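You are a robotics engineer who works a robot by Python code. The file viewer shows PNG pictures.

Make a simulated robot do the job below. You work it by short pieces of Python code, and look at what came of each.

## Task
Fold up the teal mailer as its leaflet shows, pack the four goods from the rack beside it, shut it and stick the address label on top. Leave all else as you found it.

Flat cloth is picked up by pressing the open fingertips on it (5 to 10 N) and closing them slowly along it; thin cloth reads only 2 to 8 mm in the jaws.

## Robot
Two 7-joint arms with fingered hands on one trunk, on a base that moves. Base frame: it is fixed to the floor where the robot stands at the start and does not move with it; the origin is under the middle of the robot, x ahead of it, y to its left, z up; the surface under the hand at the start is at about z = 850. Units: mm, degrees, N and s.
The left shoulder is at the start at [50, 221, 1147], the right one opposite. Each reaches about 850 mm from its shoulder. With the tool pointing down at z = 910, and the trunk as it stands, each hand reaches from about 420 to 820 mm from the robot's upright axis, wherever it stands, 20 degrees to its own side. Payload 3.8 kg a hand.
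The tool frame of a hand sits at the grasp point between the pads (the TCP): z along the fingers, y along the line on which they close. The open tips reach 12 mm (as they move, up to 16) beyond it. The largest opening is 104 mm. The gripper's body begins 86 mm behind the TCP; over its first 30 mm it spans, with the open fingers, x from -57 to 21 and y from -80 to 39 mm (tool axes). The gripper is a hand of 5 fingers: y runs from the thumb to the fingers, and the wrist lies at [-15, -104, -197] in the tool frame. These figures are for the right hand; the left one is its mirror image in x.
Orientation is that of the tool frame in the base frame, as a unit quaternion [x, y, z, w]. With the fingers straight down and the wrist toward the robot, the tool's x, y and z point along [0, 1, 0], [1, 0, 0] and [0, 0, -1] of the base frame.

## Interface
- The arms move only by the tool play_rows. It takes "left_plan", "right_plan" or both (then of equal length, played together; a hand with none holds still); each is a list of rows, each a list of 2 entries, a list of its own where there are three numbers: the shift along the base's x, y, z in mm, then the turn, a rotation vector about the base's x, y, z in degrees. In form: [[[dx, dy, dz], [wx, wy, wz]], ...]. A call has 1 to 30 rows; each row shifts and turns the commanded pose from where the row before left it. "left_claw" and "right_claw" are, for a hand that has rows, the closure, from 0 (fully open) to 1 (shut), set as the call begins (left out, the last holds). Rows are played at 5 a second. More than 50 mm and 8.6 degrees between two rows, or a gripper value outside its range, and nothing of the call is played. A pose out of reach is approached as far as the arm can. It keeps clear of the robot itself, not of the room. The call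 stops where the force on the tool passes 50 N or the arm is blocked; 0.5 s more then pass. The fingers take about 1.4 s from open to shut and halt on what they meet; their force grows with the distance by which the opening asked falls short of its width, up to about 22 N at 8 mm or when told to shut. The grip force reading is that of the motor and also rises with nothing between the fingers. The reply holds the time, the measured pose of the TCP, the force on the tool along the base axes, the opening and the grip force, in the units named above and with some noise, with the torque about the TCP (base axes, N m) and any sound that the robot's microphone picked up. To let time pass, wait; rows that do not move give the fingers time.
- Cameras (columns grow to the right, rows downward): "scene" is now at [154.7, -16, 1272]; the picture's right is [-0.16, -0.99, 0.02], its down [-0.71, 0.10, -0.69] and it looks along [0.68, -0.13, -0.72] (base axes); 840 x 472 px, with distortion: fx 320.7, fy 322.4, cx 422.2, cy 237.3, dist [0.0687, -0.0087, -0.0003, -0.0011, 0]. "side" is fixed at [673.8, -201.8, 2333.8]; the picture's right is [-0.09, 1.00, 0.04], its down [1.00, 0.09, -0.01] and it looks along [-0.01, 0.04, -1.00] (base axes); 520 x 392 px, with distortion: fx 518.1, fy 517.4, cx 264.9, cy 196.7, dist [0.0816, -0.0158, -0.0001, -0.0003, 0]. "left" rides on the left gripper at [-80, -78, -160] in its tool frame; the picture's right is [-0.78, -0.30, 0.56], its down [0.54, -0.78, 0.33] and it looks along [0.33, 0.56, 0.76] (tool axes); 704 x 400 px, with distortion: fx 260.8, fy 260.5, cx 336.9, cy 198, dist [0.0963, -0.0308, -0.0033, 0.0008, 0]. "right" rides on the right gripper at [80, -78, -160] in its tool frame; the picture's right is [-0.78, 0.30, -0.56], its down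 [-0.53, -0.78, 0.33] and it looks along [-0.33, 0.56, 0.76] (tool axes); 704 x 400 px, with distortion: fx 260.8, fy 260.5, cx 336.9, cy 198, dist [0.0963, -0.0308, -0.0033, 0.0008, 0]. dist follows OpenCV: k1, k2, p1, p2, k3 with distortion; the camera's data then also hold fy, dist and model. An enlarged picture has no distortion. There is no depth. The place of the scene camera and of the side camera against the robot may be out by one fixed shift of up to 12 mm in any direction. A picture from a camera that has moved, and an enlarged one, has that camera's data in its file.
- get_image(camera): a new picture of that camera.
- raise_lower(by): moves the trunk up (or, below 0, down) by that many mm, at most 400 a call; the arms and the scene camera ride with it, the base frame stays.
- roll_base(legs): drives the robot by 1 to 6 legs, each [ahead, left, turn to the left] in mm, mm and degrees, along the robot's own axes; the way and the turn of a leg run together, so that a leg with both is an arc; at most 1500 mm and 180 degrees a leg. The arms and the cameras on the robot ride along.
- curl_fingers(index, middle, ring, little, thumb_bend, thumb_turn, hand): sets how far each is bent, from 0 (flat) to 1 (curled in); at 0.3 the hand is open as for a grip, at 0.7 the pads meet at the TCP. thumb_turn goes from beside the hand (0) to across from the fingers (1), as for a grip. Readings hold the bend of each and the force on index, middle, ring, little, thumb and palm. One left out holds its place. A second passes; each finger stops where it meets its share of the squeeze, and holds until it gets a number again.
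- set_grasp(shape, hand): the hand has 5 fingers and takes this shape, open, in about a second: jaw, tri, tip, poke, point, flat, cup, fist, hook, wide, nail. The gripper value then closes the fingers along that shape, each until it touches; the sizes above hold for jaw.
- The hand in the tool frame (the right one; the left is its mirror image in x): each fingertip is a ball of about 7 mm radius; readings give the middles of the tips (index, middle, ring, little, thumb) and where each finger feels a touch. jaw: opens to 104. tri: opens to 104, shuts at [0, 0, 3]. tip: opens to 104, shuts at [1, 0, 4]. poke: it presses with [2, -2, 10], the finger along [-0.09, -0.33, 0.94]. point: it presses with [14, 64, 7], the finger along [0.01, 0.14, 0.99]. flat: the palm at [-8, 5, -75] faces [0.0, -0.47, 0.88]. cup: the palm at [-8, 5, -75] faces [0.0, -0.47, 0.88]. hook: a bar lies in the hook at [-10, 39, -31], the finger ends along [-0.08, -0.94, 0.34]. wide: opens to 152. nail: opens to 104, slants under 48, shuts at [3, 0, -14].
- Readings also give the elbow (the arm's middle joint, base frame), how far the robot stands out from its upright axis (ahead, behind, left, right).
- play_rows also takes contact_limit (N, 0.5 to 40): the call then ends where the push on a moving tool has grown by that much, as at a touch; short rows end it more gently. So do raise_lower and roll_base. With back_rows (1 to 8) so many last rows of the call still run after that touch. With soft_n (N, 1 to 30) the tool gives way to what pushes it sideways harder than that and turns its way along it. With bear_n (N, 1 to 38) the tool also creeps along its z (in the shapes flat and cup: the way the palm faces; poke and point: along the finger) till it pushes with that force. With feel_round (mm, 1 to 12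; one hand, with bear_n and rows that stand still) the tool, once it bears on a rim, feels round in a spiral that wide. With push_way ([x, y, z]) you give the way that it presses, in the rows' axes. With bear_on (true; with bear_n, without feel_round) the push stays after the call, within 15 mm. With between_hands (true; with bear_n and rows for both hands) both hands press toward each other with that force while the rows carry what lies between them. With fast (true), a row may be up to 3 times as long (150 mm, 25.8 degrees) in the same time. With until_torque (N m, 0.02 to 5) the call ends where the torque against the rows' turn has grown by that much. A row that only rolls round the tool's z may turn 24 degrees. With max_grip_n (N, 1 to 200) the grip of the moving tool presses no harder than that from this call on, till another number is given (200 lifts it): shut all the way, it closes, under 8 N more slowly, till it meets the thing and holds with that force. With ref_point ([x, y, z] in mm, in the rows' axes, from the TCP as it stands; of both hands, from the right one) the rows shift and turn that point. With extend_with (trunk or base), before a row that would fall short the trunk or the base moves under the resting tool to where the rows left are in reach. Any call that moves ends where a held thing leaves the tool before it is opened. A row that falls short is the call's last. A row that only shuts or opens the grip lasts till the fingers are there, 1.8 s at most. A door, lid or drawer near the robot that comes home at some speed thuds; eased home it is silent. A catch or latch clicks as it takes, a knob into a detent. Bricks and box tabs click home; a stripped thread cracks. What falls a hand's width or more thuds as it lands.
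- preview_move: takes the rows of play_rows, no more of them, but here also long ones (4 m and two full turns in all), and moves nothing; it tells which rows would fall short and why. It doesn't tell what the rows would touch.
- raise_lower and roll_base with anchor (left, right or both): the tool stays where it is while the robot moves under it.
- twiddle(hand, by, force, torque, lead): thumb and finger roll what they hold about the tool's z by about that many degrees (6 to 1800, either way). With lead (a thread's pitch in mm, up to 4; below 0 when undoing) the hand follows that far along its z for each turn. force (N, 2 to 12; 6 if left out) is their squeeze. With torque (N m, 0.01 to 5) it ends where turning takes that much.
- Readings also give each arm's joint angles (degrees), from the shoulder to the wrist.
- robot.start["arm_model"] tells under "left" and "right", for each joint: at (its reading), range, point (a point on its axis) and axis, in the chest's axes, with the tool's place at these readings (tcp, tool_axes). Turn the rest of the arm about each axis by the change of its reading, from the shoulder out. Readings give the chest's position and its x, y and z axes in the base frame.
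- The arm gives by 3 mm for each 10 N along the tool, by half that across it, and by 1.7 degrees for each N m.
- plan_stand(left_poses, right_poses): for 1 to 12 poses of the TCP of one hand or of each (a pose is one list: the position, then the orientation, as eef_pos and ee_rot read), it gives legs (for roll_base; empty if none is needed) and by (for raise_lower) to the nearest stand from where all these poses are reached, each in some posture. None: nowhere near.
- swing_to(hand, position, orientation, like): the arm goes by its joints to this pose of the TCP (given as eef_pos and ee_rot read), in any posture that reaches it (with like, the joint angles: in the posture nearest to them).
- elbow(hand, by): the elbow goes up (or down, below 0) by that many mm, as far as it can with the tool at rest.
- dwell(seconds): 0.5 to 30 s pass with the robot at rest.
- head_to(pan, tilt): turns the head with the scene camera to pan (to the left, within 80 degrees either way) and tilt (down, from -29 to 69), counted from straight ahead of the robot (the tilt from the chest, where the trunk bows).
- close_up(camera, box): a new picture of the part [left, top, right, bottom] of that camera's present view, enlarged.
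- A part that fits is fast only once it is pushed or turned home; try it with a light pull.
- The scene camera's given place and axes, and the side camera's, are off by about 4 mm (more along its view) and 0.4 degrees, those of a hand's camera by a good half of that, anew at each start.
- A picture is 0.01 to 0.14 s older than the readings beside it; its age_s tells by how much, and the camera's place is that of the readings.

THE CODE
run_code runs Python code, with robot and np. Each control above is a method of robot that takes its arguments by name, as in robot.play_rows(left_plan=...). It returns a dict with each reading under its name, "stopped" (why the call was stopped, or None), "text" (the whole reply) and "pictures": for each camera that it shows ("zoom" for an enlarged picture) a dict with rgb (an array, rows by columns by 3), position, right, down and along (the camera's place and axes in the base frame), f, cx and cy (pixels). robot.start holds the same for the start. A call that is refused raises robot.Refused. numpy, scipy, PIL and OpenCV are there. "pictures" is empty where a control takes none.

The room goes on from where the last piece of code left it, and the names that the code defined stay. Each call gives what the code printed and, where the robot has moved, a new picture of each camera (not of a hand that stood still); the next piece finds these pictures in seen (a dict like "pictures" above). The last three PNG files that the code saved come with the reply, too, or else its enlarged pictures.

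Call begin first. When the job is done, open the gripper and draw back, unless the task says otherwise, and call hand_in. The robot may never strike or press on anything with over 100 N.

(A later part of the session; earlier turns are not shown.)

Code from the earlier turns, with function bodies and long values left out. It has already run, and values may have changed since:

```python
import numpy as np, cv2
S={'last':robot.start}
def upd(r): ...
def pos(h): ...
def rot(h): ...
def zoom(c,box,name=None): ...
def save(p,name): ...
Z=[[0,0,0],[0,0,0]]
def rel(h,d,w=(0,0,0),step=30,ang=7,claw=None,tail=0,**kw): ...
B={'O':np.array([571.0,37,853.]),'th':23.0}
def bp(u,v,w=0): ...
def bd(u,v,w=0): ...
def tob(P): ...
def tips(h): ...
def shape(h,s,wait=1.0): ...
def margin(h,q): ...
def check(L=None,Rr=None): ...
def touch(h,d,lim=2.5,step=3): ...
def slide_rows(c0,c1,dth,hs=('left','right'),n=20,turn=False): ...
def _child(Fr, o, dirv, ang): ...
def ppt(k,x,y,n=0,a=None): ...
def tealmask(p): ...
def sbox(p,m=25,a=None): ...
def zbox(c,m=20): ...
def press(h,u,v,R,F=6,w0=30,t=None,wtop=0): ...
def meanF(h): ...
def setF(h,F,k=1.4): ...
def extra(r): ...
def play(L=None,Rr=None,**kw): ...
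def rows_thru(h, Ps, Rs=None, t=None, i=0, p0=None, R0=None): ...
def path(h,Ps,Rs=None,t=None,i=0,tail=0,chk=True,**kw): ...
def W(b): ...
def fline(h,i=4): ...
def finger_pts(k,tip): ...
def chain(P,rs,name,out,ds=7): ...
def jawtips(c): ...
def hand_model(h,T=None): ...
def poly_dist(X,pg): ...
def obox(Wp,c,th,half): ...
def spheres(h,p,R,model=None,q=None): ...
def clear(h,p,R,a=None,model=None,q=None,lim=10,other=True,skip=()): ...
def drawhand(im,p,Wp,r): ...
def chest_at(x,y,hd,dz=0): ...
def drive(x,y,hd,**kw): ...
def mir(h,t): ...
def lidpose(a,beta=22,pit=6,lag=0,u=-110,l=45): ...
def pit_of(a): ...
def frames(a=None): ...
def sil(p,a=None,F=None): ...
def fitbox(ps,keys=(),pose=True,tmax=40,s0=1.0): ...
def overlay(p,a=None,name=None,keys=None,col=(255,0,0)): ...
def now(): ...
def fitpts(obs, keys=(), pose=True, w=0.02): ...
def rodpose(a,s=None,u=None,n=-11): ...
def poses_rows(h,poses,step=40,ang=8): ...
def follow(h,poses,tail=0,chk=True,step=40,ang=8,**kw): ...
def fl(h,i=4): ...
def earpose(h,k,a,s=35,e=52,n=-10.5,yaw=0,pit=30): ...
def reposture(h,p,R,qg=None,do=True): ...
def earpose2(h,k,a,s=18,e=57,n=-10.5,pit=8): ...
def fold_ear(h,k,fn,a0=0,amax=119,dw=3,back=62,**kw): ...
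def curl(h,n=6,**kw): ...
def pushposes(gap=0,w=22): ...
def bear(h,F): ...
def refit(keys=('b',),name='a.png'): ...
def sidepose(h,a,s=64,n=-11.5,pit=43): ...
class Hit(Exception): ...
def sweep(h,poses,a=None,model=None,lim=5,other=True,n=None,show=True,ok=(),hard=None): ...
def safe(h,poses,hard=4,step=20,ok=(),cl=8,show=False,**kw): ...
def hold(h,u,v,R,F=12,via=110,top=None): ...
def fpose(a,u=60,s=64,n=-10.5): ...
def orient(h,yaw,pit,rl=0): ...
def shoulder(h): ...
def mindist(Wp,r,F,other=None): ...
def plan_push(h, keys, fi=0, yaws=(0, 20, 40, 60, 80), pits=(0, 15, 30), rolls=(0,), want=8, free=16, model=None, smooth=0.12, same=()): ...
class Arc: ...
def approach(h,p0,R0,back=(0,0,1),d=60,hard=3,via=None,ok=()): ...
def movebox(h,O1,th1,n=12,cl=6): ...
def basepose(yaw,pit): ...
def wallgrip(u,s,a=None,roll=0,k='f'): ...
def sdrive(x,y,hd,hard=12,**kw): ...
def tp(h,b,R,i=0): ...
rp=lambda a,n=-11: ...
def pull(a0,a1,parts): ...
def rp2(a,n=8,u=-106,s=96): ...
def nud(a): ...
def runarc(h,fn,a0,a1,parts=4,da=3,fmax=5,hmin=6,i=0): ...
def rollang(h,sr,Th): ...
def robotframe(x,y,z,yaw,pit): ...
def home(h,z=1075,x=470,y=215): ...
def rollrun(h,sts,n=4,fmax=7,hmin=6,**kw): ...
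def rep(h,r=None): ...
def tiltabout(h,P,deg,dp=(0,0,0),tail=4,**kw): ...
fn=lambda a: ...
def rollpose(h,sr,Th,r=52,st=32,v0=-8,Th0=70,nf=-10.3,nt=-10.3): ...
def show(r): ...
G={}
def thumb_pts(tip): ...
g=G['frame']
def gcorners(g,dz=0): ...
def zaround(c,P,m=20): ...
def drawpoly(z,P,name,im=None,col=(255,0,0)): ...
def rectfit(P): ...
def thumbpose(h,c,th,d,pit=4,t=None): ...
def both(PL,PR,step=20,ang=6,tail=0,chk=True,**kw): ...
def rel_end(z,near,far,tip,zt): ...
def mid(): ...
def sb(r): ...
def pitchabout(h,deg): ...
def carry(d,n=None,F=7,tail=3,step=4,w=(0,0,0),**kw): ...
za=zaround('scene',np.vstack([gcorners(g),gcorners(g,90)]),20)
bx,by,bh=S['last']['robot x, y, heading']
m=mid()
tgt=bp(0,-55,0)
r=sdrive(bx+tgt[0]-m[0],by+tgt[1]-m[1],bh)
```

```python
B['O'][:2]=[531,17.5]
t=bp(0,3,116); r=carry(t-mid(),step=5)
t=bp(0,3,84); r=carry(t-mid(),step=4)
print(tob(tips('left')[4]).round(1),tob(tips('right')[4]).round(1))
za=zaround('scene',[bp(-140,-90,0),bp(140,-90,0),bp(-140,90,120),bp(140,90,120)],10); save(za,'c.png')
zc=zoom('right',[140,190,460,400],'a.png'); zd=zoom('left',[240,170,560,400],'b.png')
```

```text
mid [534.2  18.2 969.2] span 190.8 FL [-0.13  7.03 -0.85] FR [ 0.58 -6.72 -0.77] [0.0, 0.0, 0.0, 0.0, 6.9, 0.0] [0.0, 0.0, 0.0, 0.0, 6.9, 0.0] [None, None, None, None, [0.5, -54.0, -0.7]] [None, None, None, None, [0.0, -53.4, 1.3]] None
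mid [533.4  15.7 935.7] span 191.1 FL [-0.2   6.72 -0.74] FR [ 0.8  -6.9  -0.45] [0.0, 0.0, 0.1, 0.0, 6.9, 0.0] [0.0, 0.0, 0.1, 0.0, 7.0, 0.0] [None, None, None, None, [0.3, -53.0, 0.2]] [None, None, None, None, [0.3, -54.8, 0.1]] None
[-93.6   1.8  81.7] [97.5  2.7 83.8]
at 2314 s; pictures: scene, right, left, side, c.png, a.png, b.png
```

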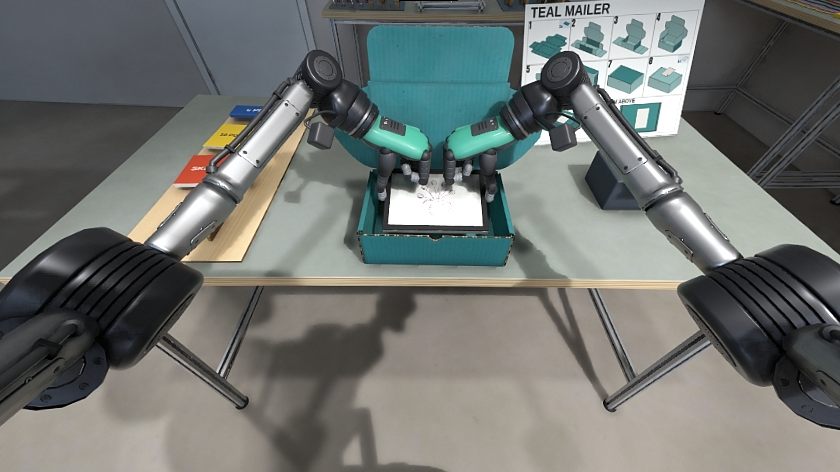

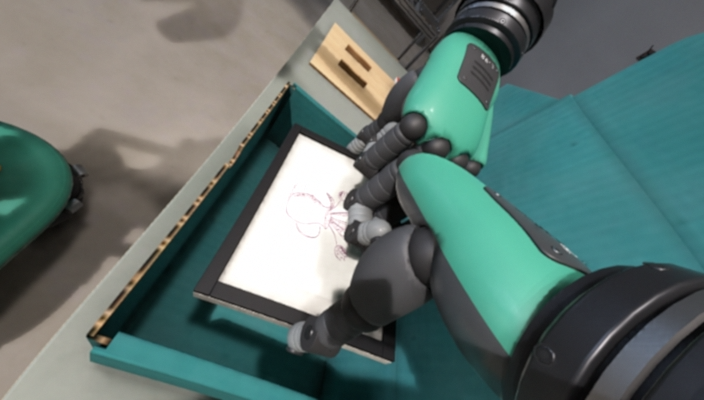

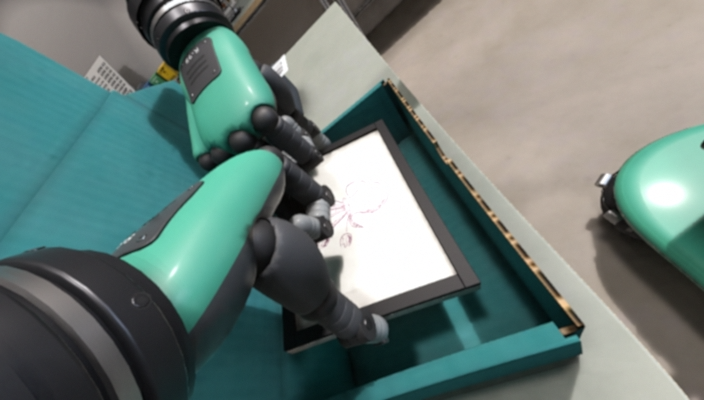

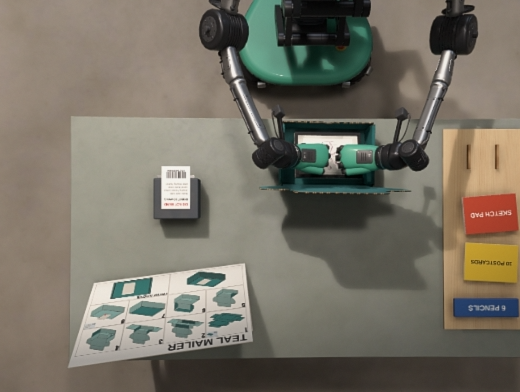

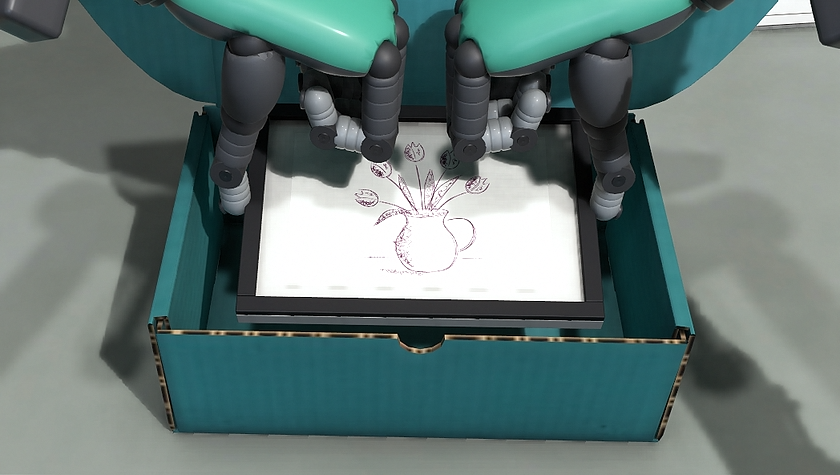

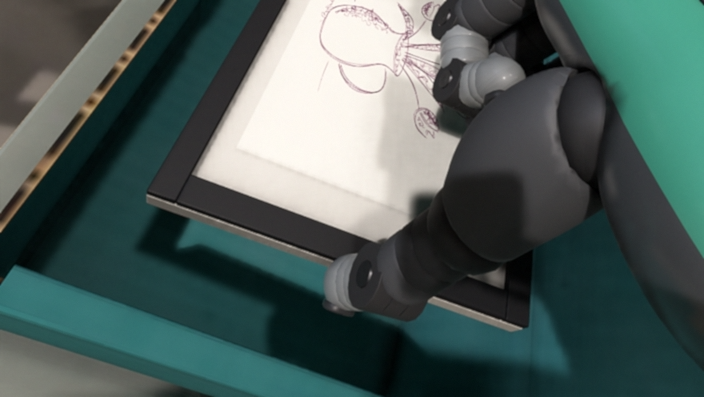

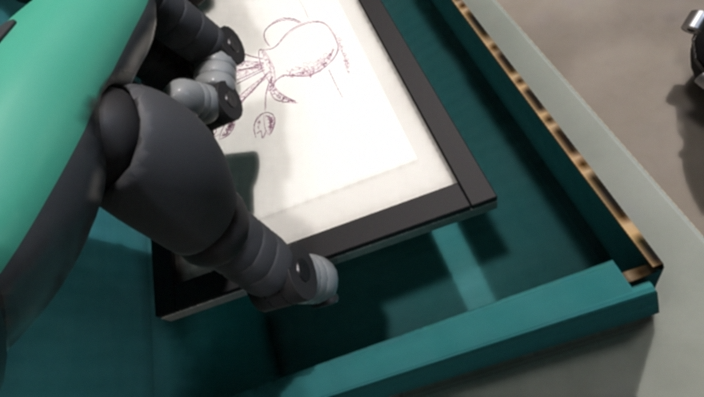

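```python
r=carry([0,0,-30],step=3)
if abs(meanF('left')[2]+meanF('right')[2]+1.5)<1.2: r=carry([0,0,-30],step=3)
for i in range(9):
    fz=meanF('left')[2]+meanF('right')[2]
    if fz>0.8 or tob(mid())[2]<6.5: break
    r=carry([0,0,-3 if tob(mid())[2]>12 else -1.5],step=1.5,tail=4)
print(tob(tips('left')[4]).round(1),tob(tips('right')[4]).round(1))
zc=zoom('right',[140,190,460,400],'a.png'); zd=zoom('left',[240,170,560,400],'b.png')
```

```text
mid [534.8  17.4 907.8] span 190.7 FL [-0.37  6.99 -1.14] FR [ 0.79 -6.91 -0.8 ] [0.0, 0.0, 0.0, 0.1, 6.8, 0.0] [0.1, 0.0, 0.0, 0.0, 6.8, 0.1] [None, None, None, None, [0.1, -54.0, 0.0]] [None, None, None, None, [0.0, -53.4, 1.1]] None
mid [533.1  16.5 876.6] span 189.5 FL [-0.82  7.42 -0.94] FR [ 0.33 -7.08 -0.75] [0.0, 0.0, 0.1, 0.0, 7.0, 0.0] [0.0, 0.0, 0.2, 0.1, 7.0, 0.0] [None, None, None, None, [-0.5, -54.2, 0.2]] [None, None, None, None, [0.3, -53.9, 1.0]] None
mid [534.5  17.3 874.1] span 190.7 FL [-0.7   6.87 -0.83] FR [ 0.21 -7.16 -0.76] [0.0, 0.0, 0.1, 0.1, 7.0, 0.1] [0.0, 0.1, 0.1, 0.0, 7.0, 0.1] [None, None, None, None, [-0.6, -52.5, -0.1]] [None, None, None, None, [0.1, -54.8, 1.7]] None
mid [534.   15.1 871.4] span 170.8 FL [-0.05  2.55  2.  ] FR [ 0.44 -3.62  0.39] [0.1, 0.0, 0.1, 0.0, 4.7, 0.0] [0.0, 0.1, 0.0, 0.0, 4.8, 0.0] [None, None, None, None, [2.3, -55.4, 9.0]] [None, None, None, None, [-4.9, -59.9, 8.9]] None
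[-82.7   2.3  16.9] [88.   3.4 19.9]
at 2323 s; pictures: scene, right, left, side, a.png, b.png
```

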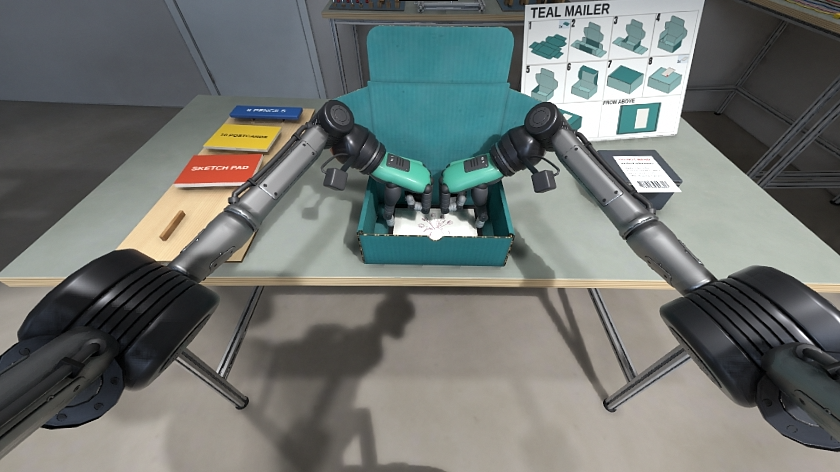

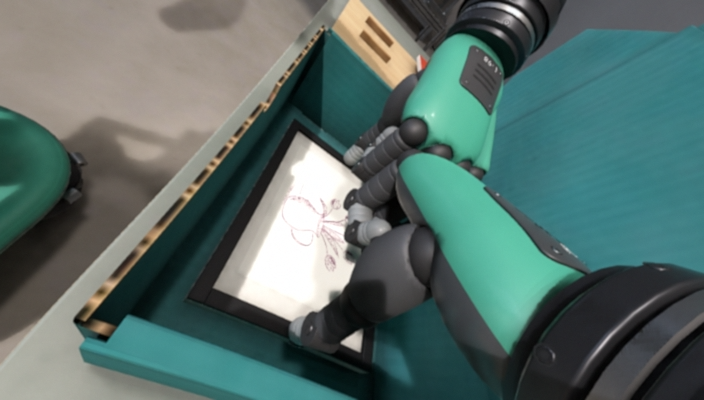

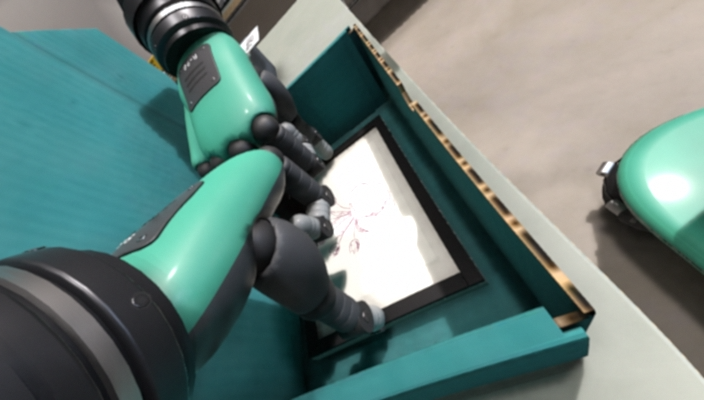

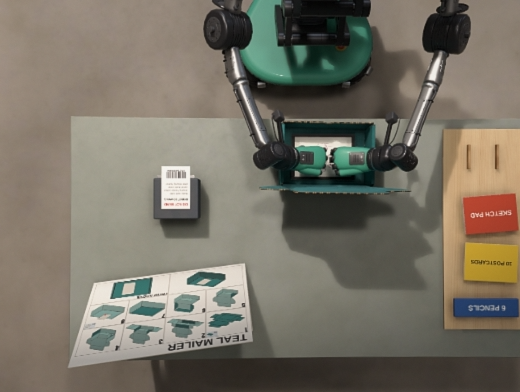

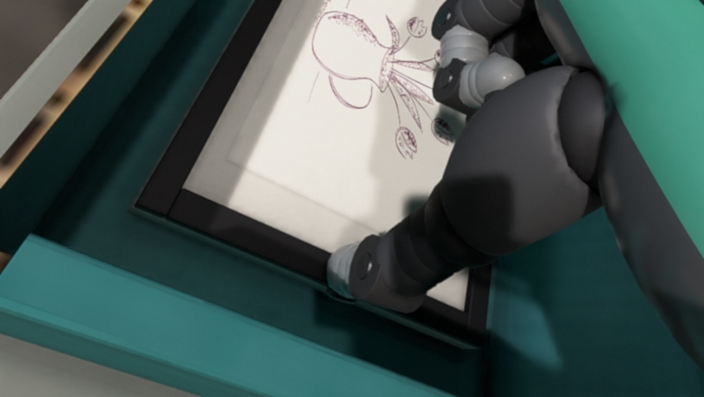

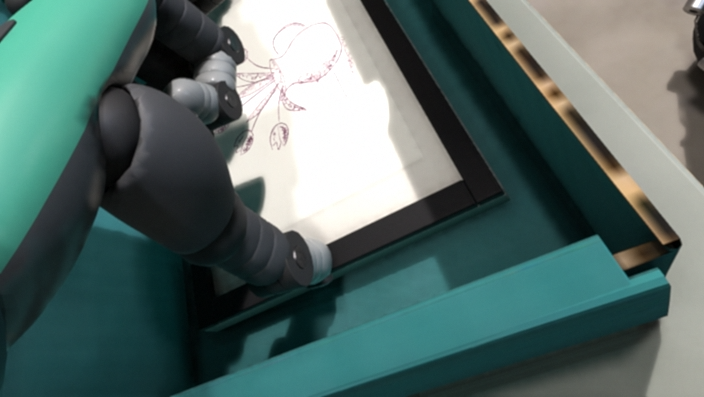

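```python
import inspect
import glob, re
fs=sorted(glob.glob('lib*.py'),key=lambda s:int(re.findall(r'\d+',s)[0]))
r=upd(robot.dwell(seconds=0.5)); print(fl('left'),fl('right'))
r=play([[[0,0,3],[0,0,0]]]*3+[Z]*3,[[[0,0,3],[0,0,0]]]*3+[Z]*3)
print(fl('left'),fl('right'),extra(r)[:400])
print(tob(pos('left')).round(),tob(pos('right')).round())
```

```text
l tip [-83.0, 2.0, 17.0] ff [0.0, 0.0, 0.0, 0.0, 4.5, 0.1] F [-2.6, 0.0, 3.1] r tip [88.0, 3.0, 19.0] ff [0.0, 0.0, 0.0, 0.1, 4.6, 0.0] F [3.8, -0.1, 0.6]
l tip [-85.0, 3.0, 25.0] ff [0.1, 0.1, 0.0, 0.0, 3.8, 0.1] F [-3.9, 0.2, -0.8] r tip [85.0, 3.0, 27.0] ff [0.0, 0.0, 0.1, 0.0, 3.7, 0.0] F [3.4, -0.1, -1.0] left_mean force: [-0.09, 3.9, -0.75] / left_touch: [-, -, -, -, [4.6, -59.6, 9.0]] / right_mean force: [0.13, -3.35, -0.98] / right_touch: [-, -, -, -, [-5.0, -59.9, 9.0]] / stops so far: 1, the hardest at 53 N
[-31.   4.  35.] [32.  2. 37.]
at 2325 s; pictures: scene, right, left, side
```

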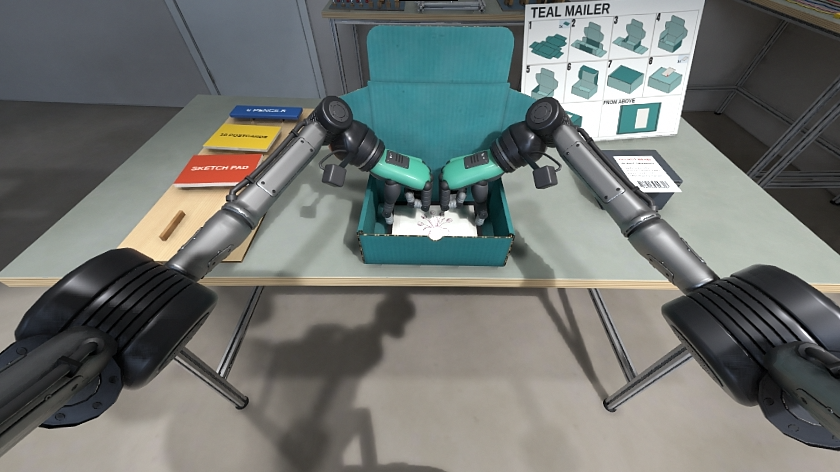

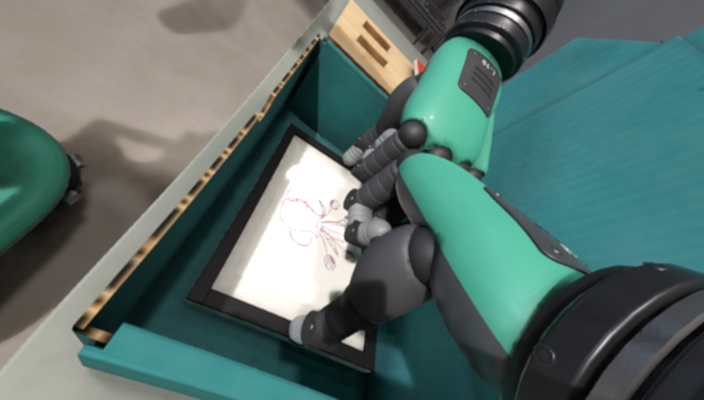

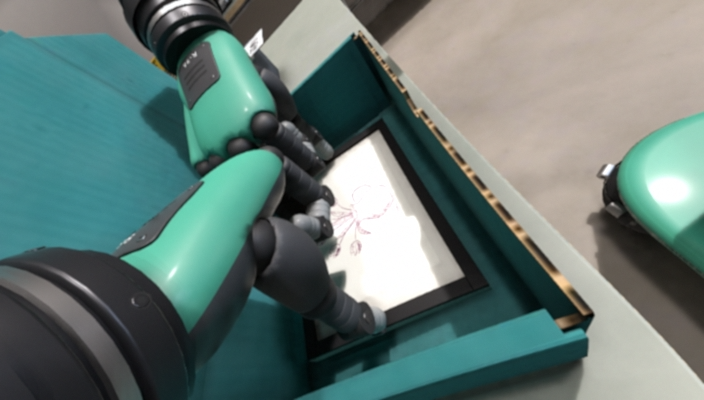

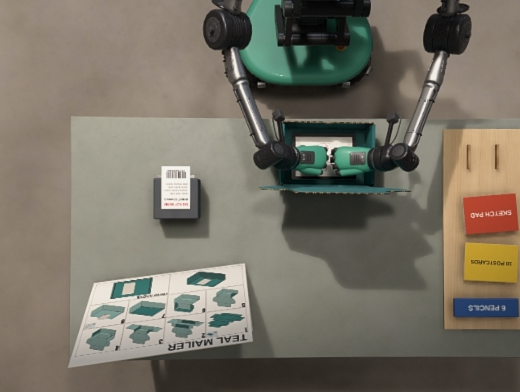

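```python
print(S['last']['left_fingertips'][4],S['last']['right_fingertips'][4])
for k in range(6):
    r=play([[[0,0,-1.25],[0,0,0]]]*2+[Z]*4,[[[0,0,-1.25],[0,0,0]]]*2+[Z]*4)
    print(fl('left'),fl('right'))
    if meanF('left')[2]+meanF('right')[2]>0.3: break
zoom('left',[330,100,620,400],'a.png'); zoom('right',[150,100,440,400],'b.png')
```

```text
[0.0, -54.5, 1.9] [-0.2, -54.0, 2.0]
l tip [-78.0, 4.0, 20.0] ff [0.0, 0.0, 0.1, 0.1, 0.0, 0.0] F [-0.1, -0.0, -0.2] r tip [79.0, 3.0, 24.0] ff [0.0, 0.1, 0.0, 0.0, 0.0, 0.0] F [-0.1, -0.1, -0.2]
l tip [-77.0, 4.0, 19.0] ff [0.0, 0.0, 0.0, 0.0, 0.0, 0.0] F [0.2, 0.1, 0.2] r tip [79.0, 2.0, 21.0] ff [0.0, 0.0, 0.0, 0.1, 0.1, 0.0] F [0.1, -0.0, 0.3]
at 2328 s; pictures: scene, right, left, side, a.png, b.png
```

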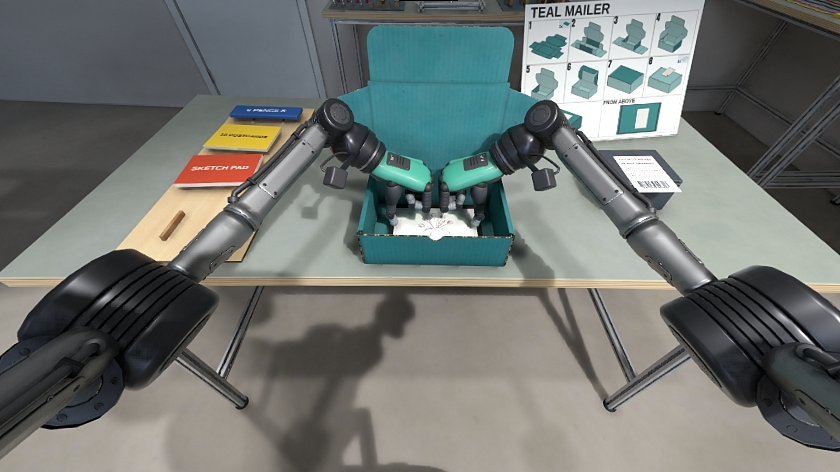

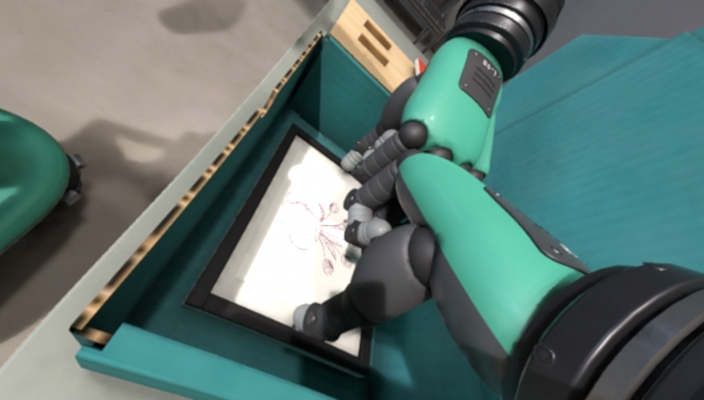

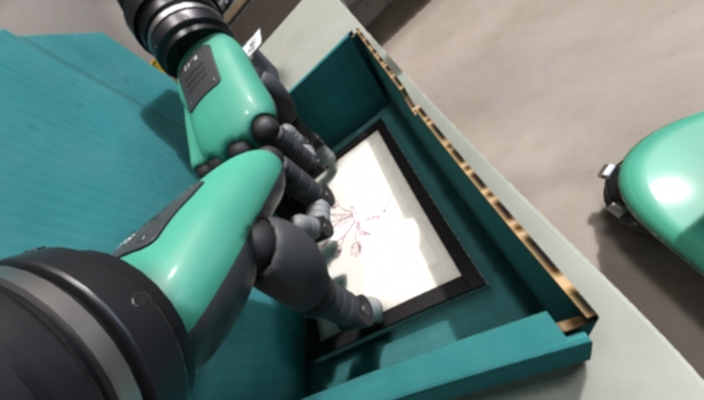

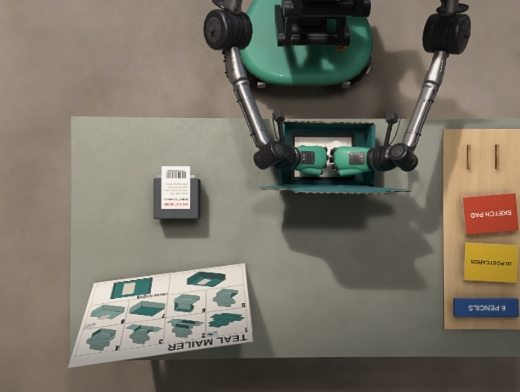

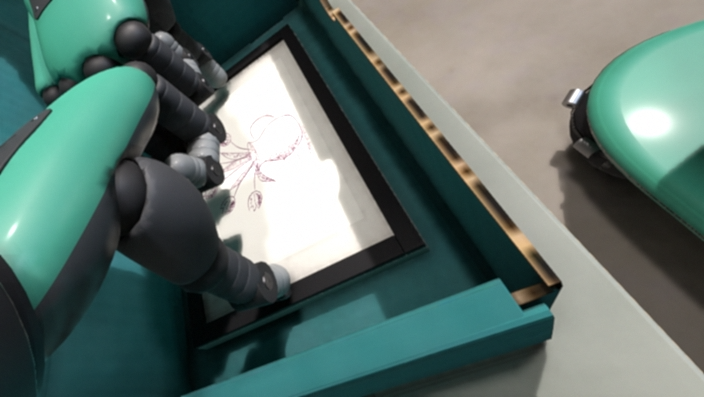

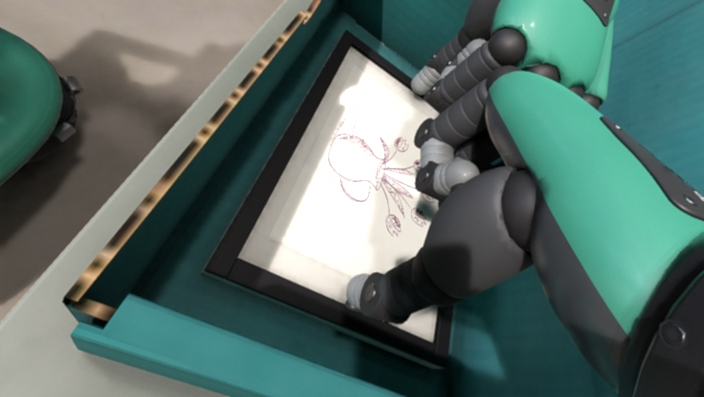

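```python
eu=bd(1,0,0)
r=play([[(-eu*2+[0,0,5]).tolist(),[0,0,0]]]*3+[Z]*2,[[(eu*2+[0,0,5]).tolist(),[0,0,0]]]*3+[Z]*2); print(fl('left'),fl('right'))
PL=[(pos('left')+[0,0,115],rot('left'))]; PR=[(pos('right')+[0,0,115],rot('right'))]
sweep('left',PL,lim=10,other=False); sweep('right',PR,lim=10,other=False)
r=both(PL,PR,step=12,contact_limit=6)
PL=[(pos('left')-eu*110+bd(0,-25,0),rot('left'))]; PR=[(pos('right')+eu*110+bd(0,-25,0),rot('right'))]
sweep('left',PL,lim=10,other=False,hard=4); sweep('right',PR,lim=10,other=False,hard=4)
r=both(PL,PR,step=15,contact_limit=6)
print(fl('left'),fl('right'))
z=zbox('side',10); save(z,'a.png'); z2=zbox('scene',10); save(z2,'b.png')
```

```text
l tip [-84.0, 4.0, 34.0] ff [0.0, 0.1, 0.0, 0.2, 0.0, 0.0] F [-0.1, 0.1, -0.0] r tip [85.0, 1.0, 38.0] ff [0.0, 0.0, 0.1, 0.1, 0.1, 0.1] F [0.2, 0.1, -0.1]
 leg 0 ikerr 0.0 q [70, 12, -35, 61, 81, -90, -57] []
 leg 0 ikerr 0.0 q [68, 19, -34, 66, 84, -91, -56] []
 leg 0 ikerr 0.0 q [63, 25, -28, 72, 86, -97, -59] []
 leg 0 ikerr 0.0 q [61, 32, -27, 74, 89, -98, -60] []
l tip [-194.0, -21.0, 149.0] ff [0.1, 0.0, 0.0, 0.1, 0.0, 0.0] F [-0.5, 0.0, 0.1] r tip [195.0, -22.0, 152.0] ff [0.0, 0.0, 0.0, 0.0, 0.1, 0.0] F [-0.1, 0.4, -0.3]
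at 2339 s; pictures: scene, right, left, side, a.png, b.png
```

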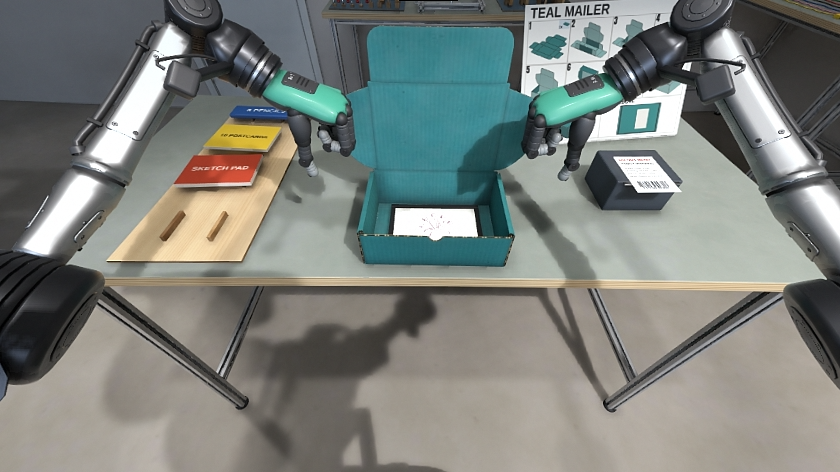

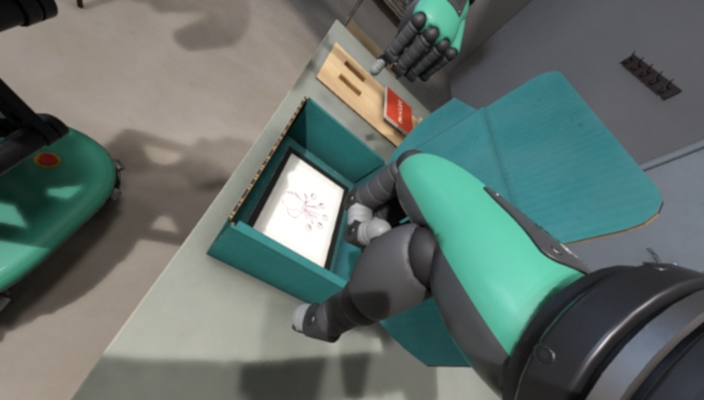

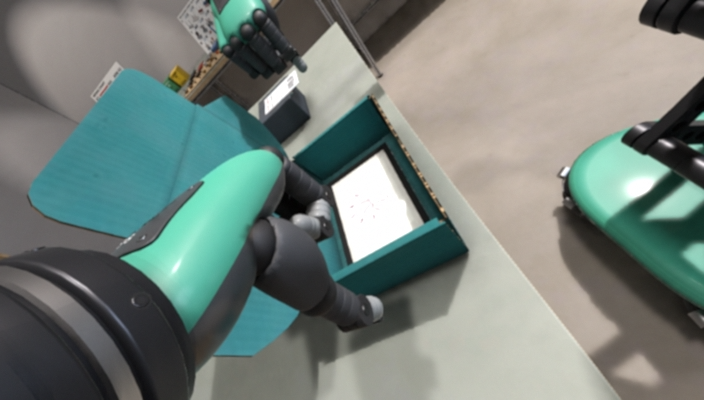

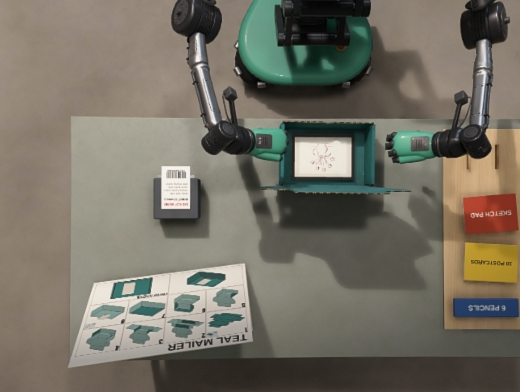

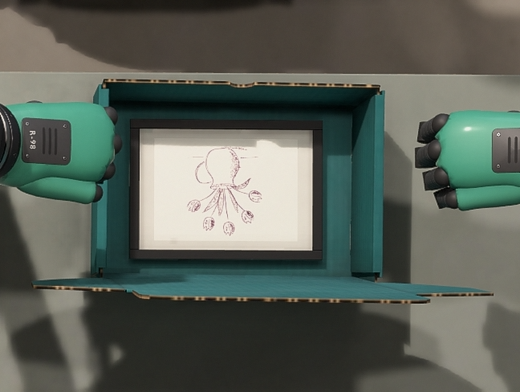

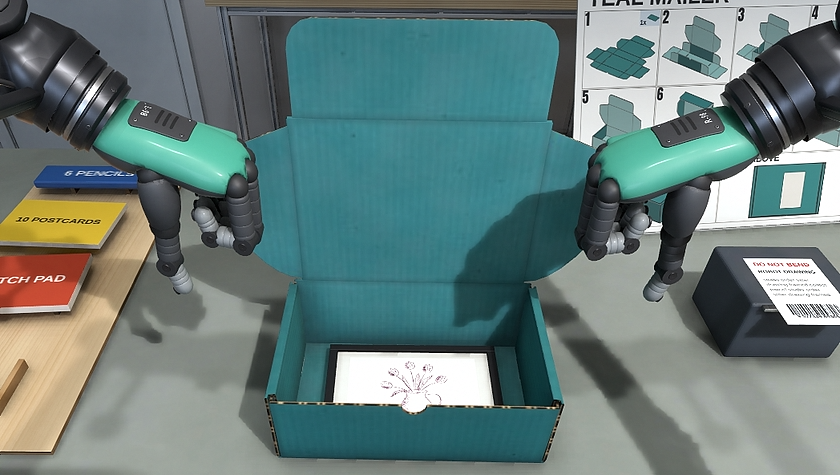

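```python
for h in ('right','left'):
    p,R=home(h,z=1075,x=440,y=225)
    safe(h,[(p,R)],hard=8,step=30,cl=None,show=True)
print(S['last']['robot x, y, heading'],{k:v for k,v in S['last'].items() if 'stand' in k or 'chest' in k})
shape('left','wide'); print(S['last']['left_fingertips'])
for k in ('pad','cards','pencils'):
    g=G[k]; R=basepose(g['th'],0); p=g['c']+[0,0,-3]
    print(k,g, robot.plan_stand(left_poses=[list(p)+R.as_quat().tolist(),list(p+[0,0,60])+R.as_quat().tolist()])['text'][-300:])
```

```text
leg 0 ikerr 4.1 q [23, 56, 1, 140, 53, -85, 31] []
 leg 0 ikerr 3.7 q [24, 50, 2, 140, 50, -89, 28] []
[-47.3, -12.8, 5.4] {'stands out': [465.0, 359.0, 540.0, 555.0], 'chest position': [-48.2, -10.6, 1193.5], 'chest axes': [[0.9907, 0.0955, -0.097], [-0.0959, 0.9954, 0.0], [0.0966, 0.0093, 0.9953]]}
[[-6.1, 82.0, -13.9], [11.0, 83.1, -12.9], [28.0, 83.8, -16.8], [45.7, 78.5, -38.2], [-0.1, -83.5, -16.2]]
pad {'c': array([647.40330879, 498.0657718 , 877.39254729]), 'L': np.float64(147.258694352582), 'Wd': np.float64(105.54460979975596), 'th': np.float64(9.436781260338563)} legs: [[150.0, 75.0, 0.0]]
by: 0.0
cards {'c': array([782.99635452, 510.62303726, 874.36265802]), 'L': np.float64(146.4464728234602), 'Wd': np.float64(106.31812978329685), 'th': np.float64(2.3867363271731064)} legs: [[300.0, 75.0, 0.0]]
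by: 0.0
pencils {'c': array([910.91105722, 506.11418455, 875.83744266]), 'L': np.float64(177.70407376045893), 'Wd': np.float64(52.76231890356015), 'th': np.float64(5.387078040583592)} legs: [[300.0, 150.0, 0.0], [0.0, 0.0, -15.0]]
by: -100.0
at 2346 s; pictures: scene, right, left, side
```

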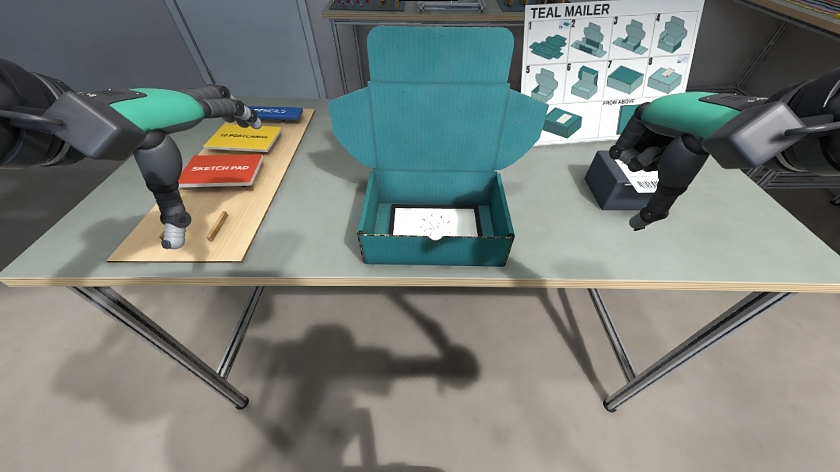

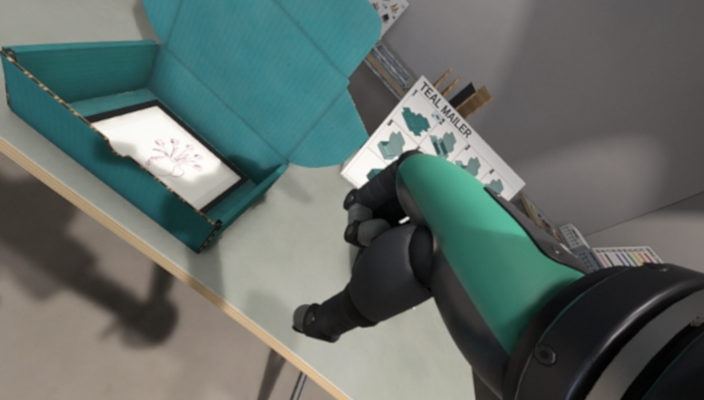

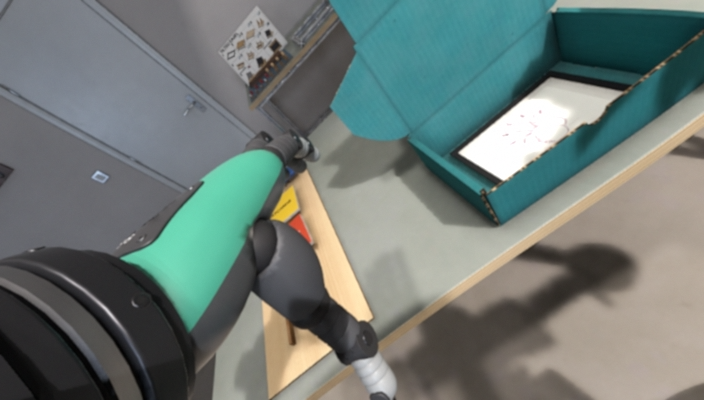

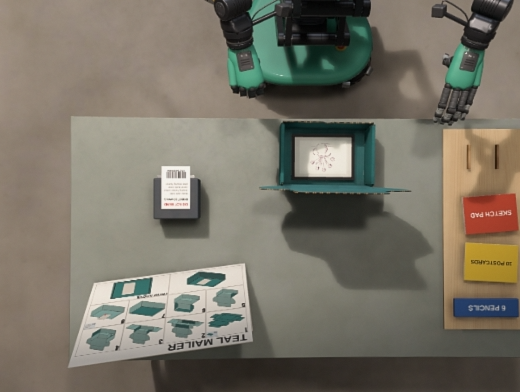

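```python
p,R=robotframe(340,-400,1060,-15,15)
safe('right',[(p,R)],hard=8,step=30,cl=None,show=True)
p,R=robotframe(490,235,1000,4,0)
safe('left',[(p,R)],hard=8,step=30,cl=None,show=True)
sdrive(50,240,2)
print(pos('left'),pos('right'))
upd(robot.head_to(pan=22,tilt=42))
```

```text
leg 0 ikerr 32.5 q [-40, 54, 71, 140, 69, -78, 27] []
Traceback (most recent call last):
  File "code218", line 2, in <module>
    safe('right',[(p,R)],hard=8,step=30,cl=None,show=True)
    ~~~~^^^^^^^^^^^^^^^^^^^^^^^^^^^^^^^^^^^^^^^^^^^^^^^^^^
Short: right hand would fall short: row 2, 3, 4, 5, 6, 7 (row 2: joint 4 at its end (1 is at the shoulder); short by 28.0 mm and 4.0 degrees; the last pose is in reach with the trunk moved by -150.0 mm; with extend_with the robot looks for a place from which the rows are in reach)
at 2346 s; pictures: scene, side
```

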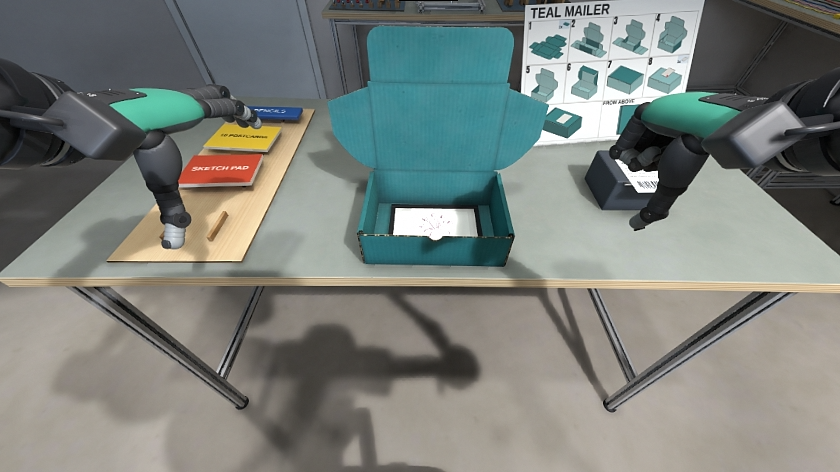

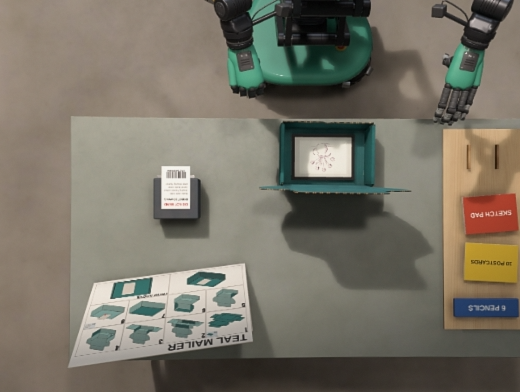

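```python
P=[robotframe(450,-330,1060,-10,10),robotframe(420,-450,1050,-30,5),robotframe(340,-540,1050,-45,5)]
safe('right',P,hard=8,step=30,cl=None,show=True)
p,R=robotframe(490,235,1000,4,0)
safe('left',[(p,R)],hard=8,step=30,cl=None,show=True)
sdrive(50,240,2)
print(pos('left'),pos('right'))
upd(robot.head_to(pan=22,tilt=42))
```

```text
leg 0 ikerr 3.2 q [11, 63, 13, 135, 48, -88, 41] []
 leg 1 ikerr 0.0 q [0, 57, 32, 128, 43, -97, 39] []
 leg 2 ikerr 0.0 q [-10, 46, 53, 129, 37, -103, 31] []
 leg 0 ikerr 0.0 q [37, 47, -21, 124, 39, -97, 40] []
base [54.4, 240.5, 2.1] None stops so far: 1, the hardest at 53 N
[533.5 490.1 999.9] [ 408.6 -289.  1048.3]
at 2354 s; pictures: scene, right, left, side
```

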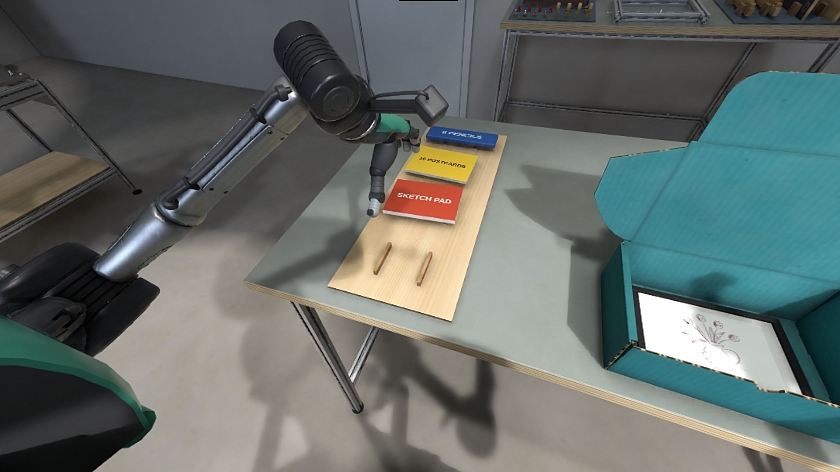

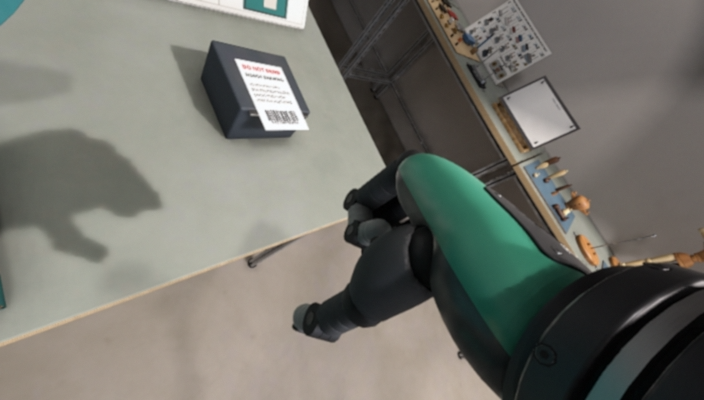

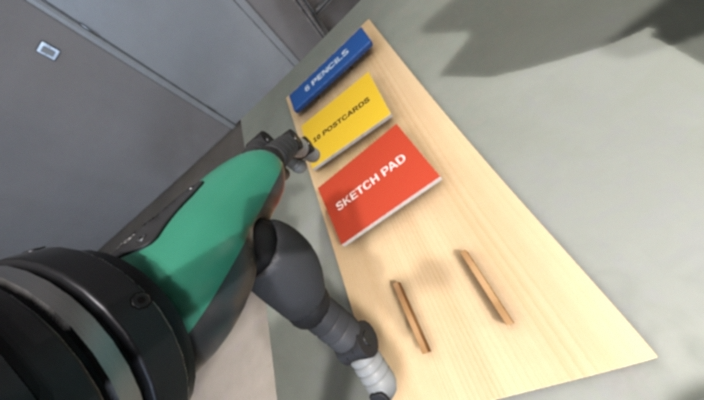

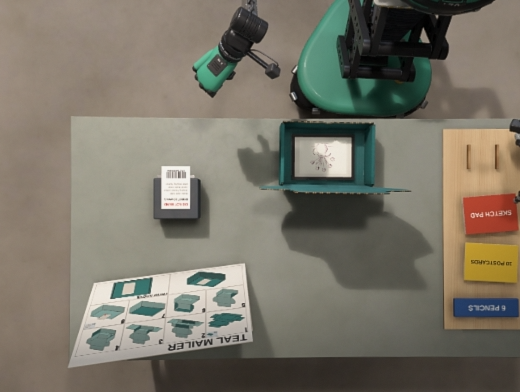

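```python
allc=np.vstack([gcorners(G[k]) for k in ('pad','cards','pencils')])
zl=zaround('left',allc,12); zs=zaround('scene',allc,12)
for z,n in ((zl,'a.png'),(zs,'b.png')):
    im=None
    for k in ('pad','cards','pencils'): im=drawpoly(z,gcorners(G[k]),None,im,col=(0,255,0))
    save(im,n)
print(zl['rgb'].shape,zs['rgb'].shape)
```

```text
(P)
(397, 704, 3) (475, 840, 3)
at 2354 s; pictures: a.png, b.png
```

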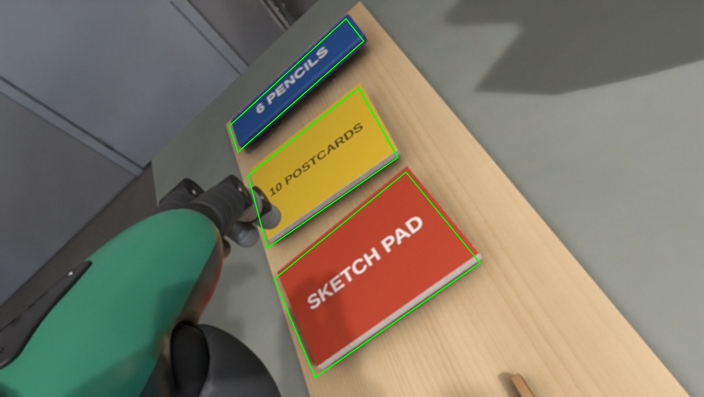

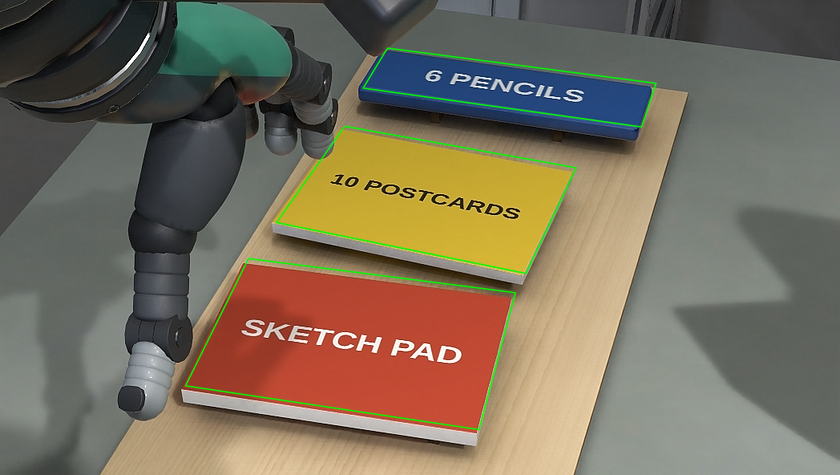

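```python
g=G['pad']; Rg=basepose(g['th'],0)
r=safe('left',[(g['c']+[0,0,60],Rg)],hard=4,step=20,cl=None,left_claw=0.42,max_grip_n=200,show=True)
r=rel('left',[0,0,-38],step=10,tail=3,contact_limit=3)
print(r['left_fingertips'],r['left_grip_width'])
r=rel('left',[0,0,-22],step=1,contact_limit=1.5)
r=upd(robot.dwell(seconds=0.6))
print(tips('left').round(1),r['left_finger forces'],r.get('left_touch'),meanF('left'))
zl=zaround('left',gcorners(g),25); drawpoly(zl,gcorners(g),'a.png',col=(0,255,0))
zs=zaround('scene',gcorners(g),25); drawpoly(zs,gcorners(g),'b.png',col=(0,255,0))
```

```text
leg 0 ikerr 0.0 q [47, 36, -31, 95, 29, -84, 36] []
[[-5.3, 50.5, 4.0], [11.0, 50.8, 4.1], [27.6, 52.1, 0.3], [43.1, 52.4, -15.3], [0.0, -52.1, 3.1]] 90.2
stopped: stopped in row 12 (left hand): the force on the tool changed by as much as was asked; the comma
[[698.2 501.2 884.6]
 [695.8 517.3 884.5]
 [694.3 533.9 888.3]
 [691.9 549.2 903.8]
 [596.1 489.3 885.1]] [0.0, 0.9, 0.1, 0.1, 0.0, 0.1] [None, [9.0, 53.1, 11.3], None, None, None] [-0.39  0.25  0.74]
at 2362 s; pictures: scene, left, side, a.png, b.png
```

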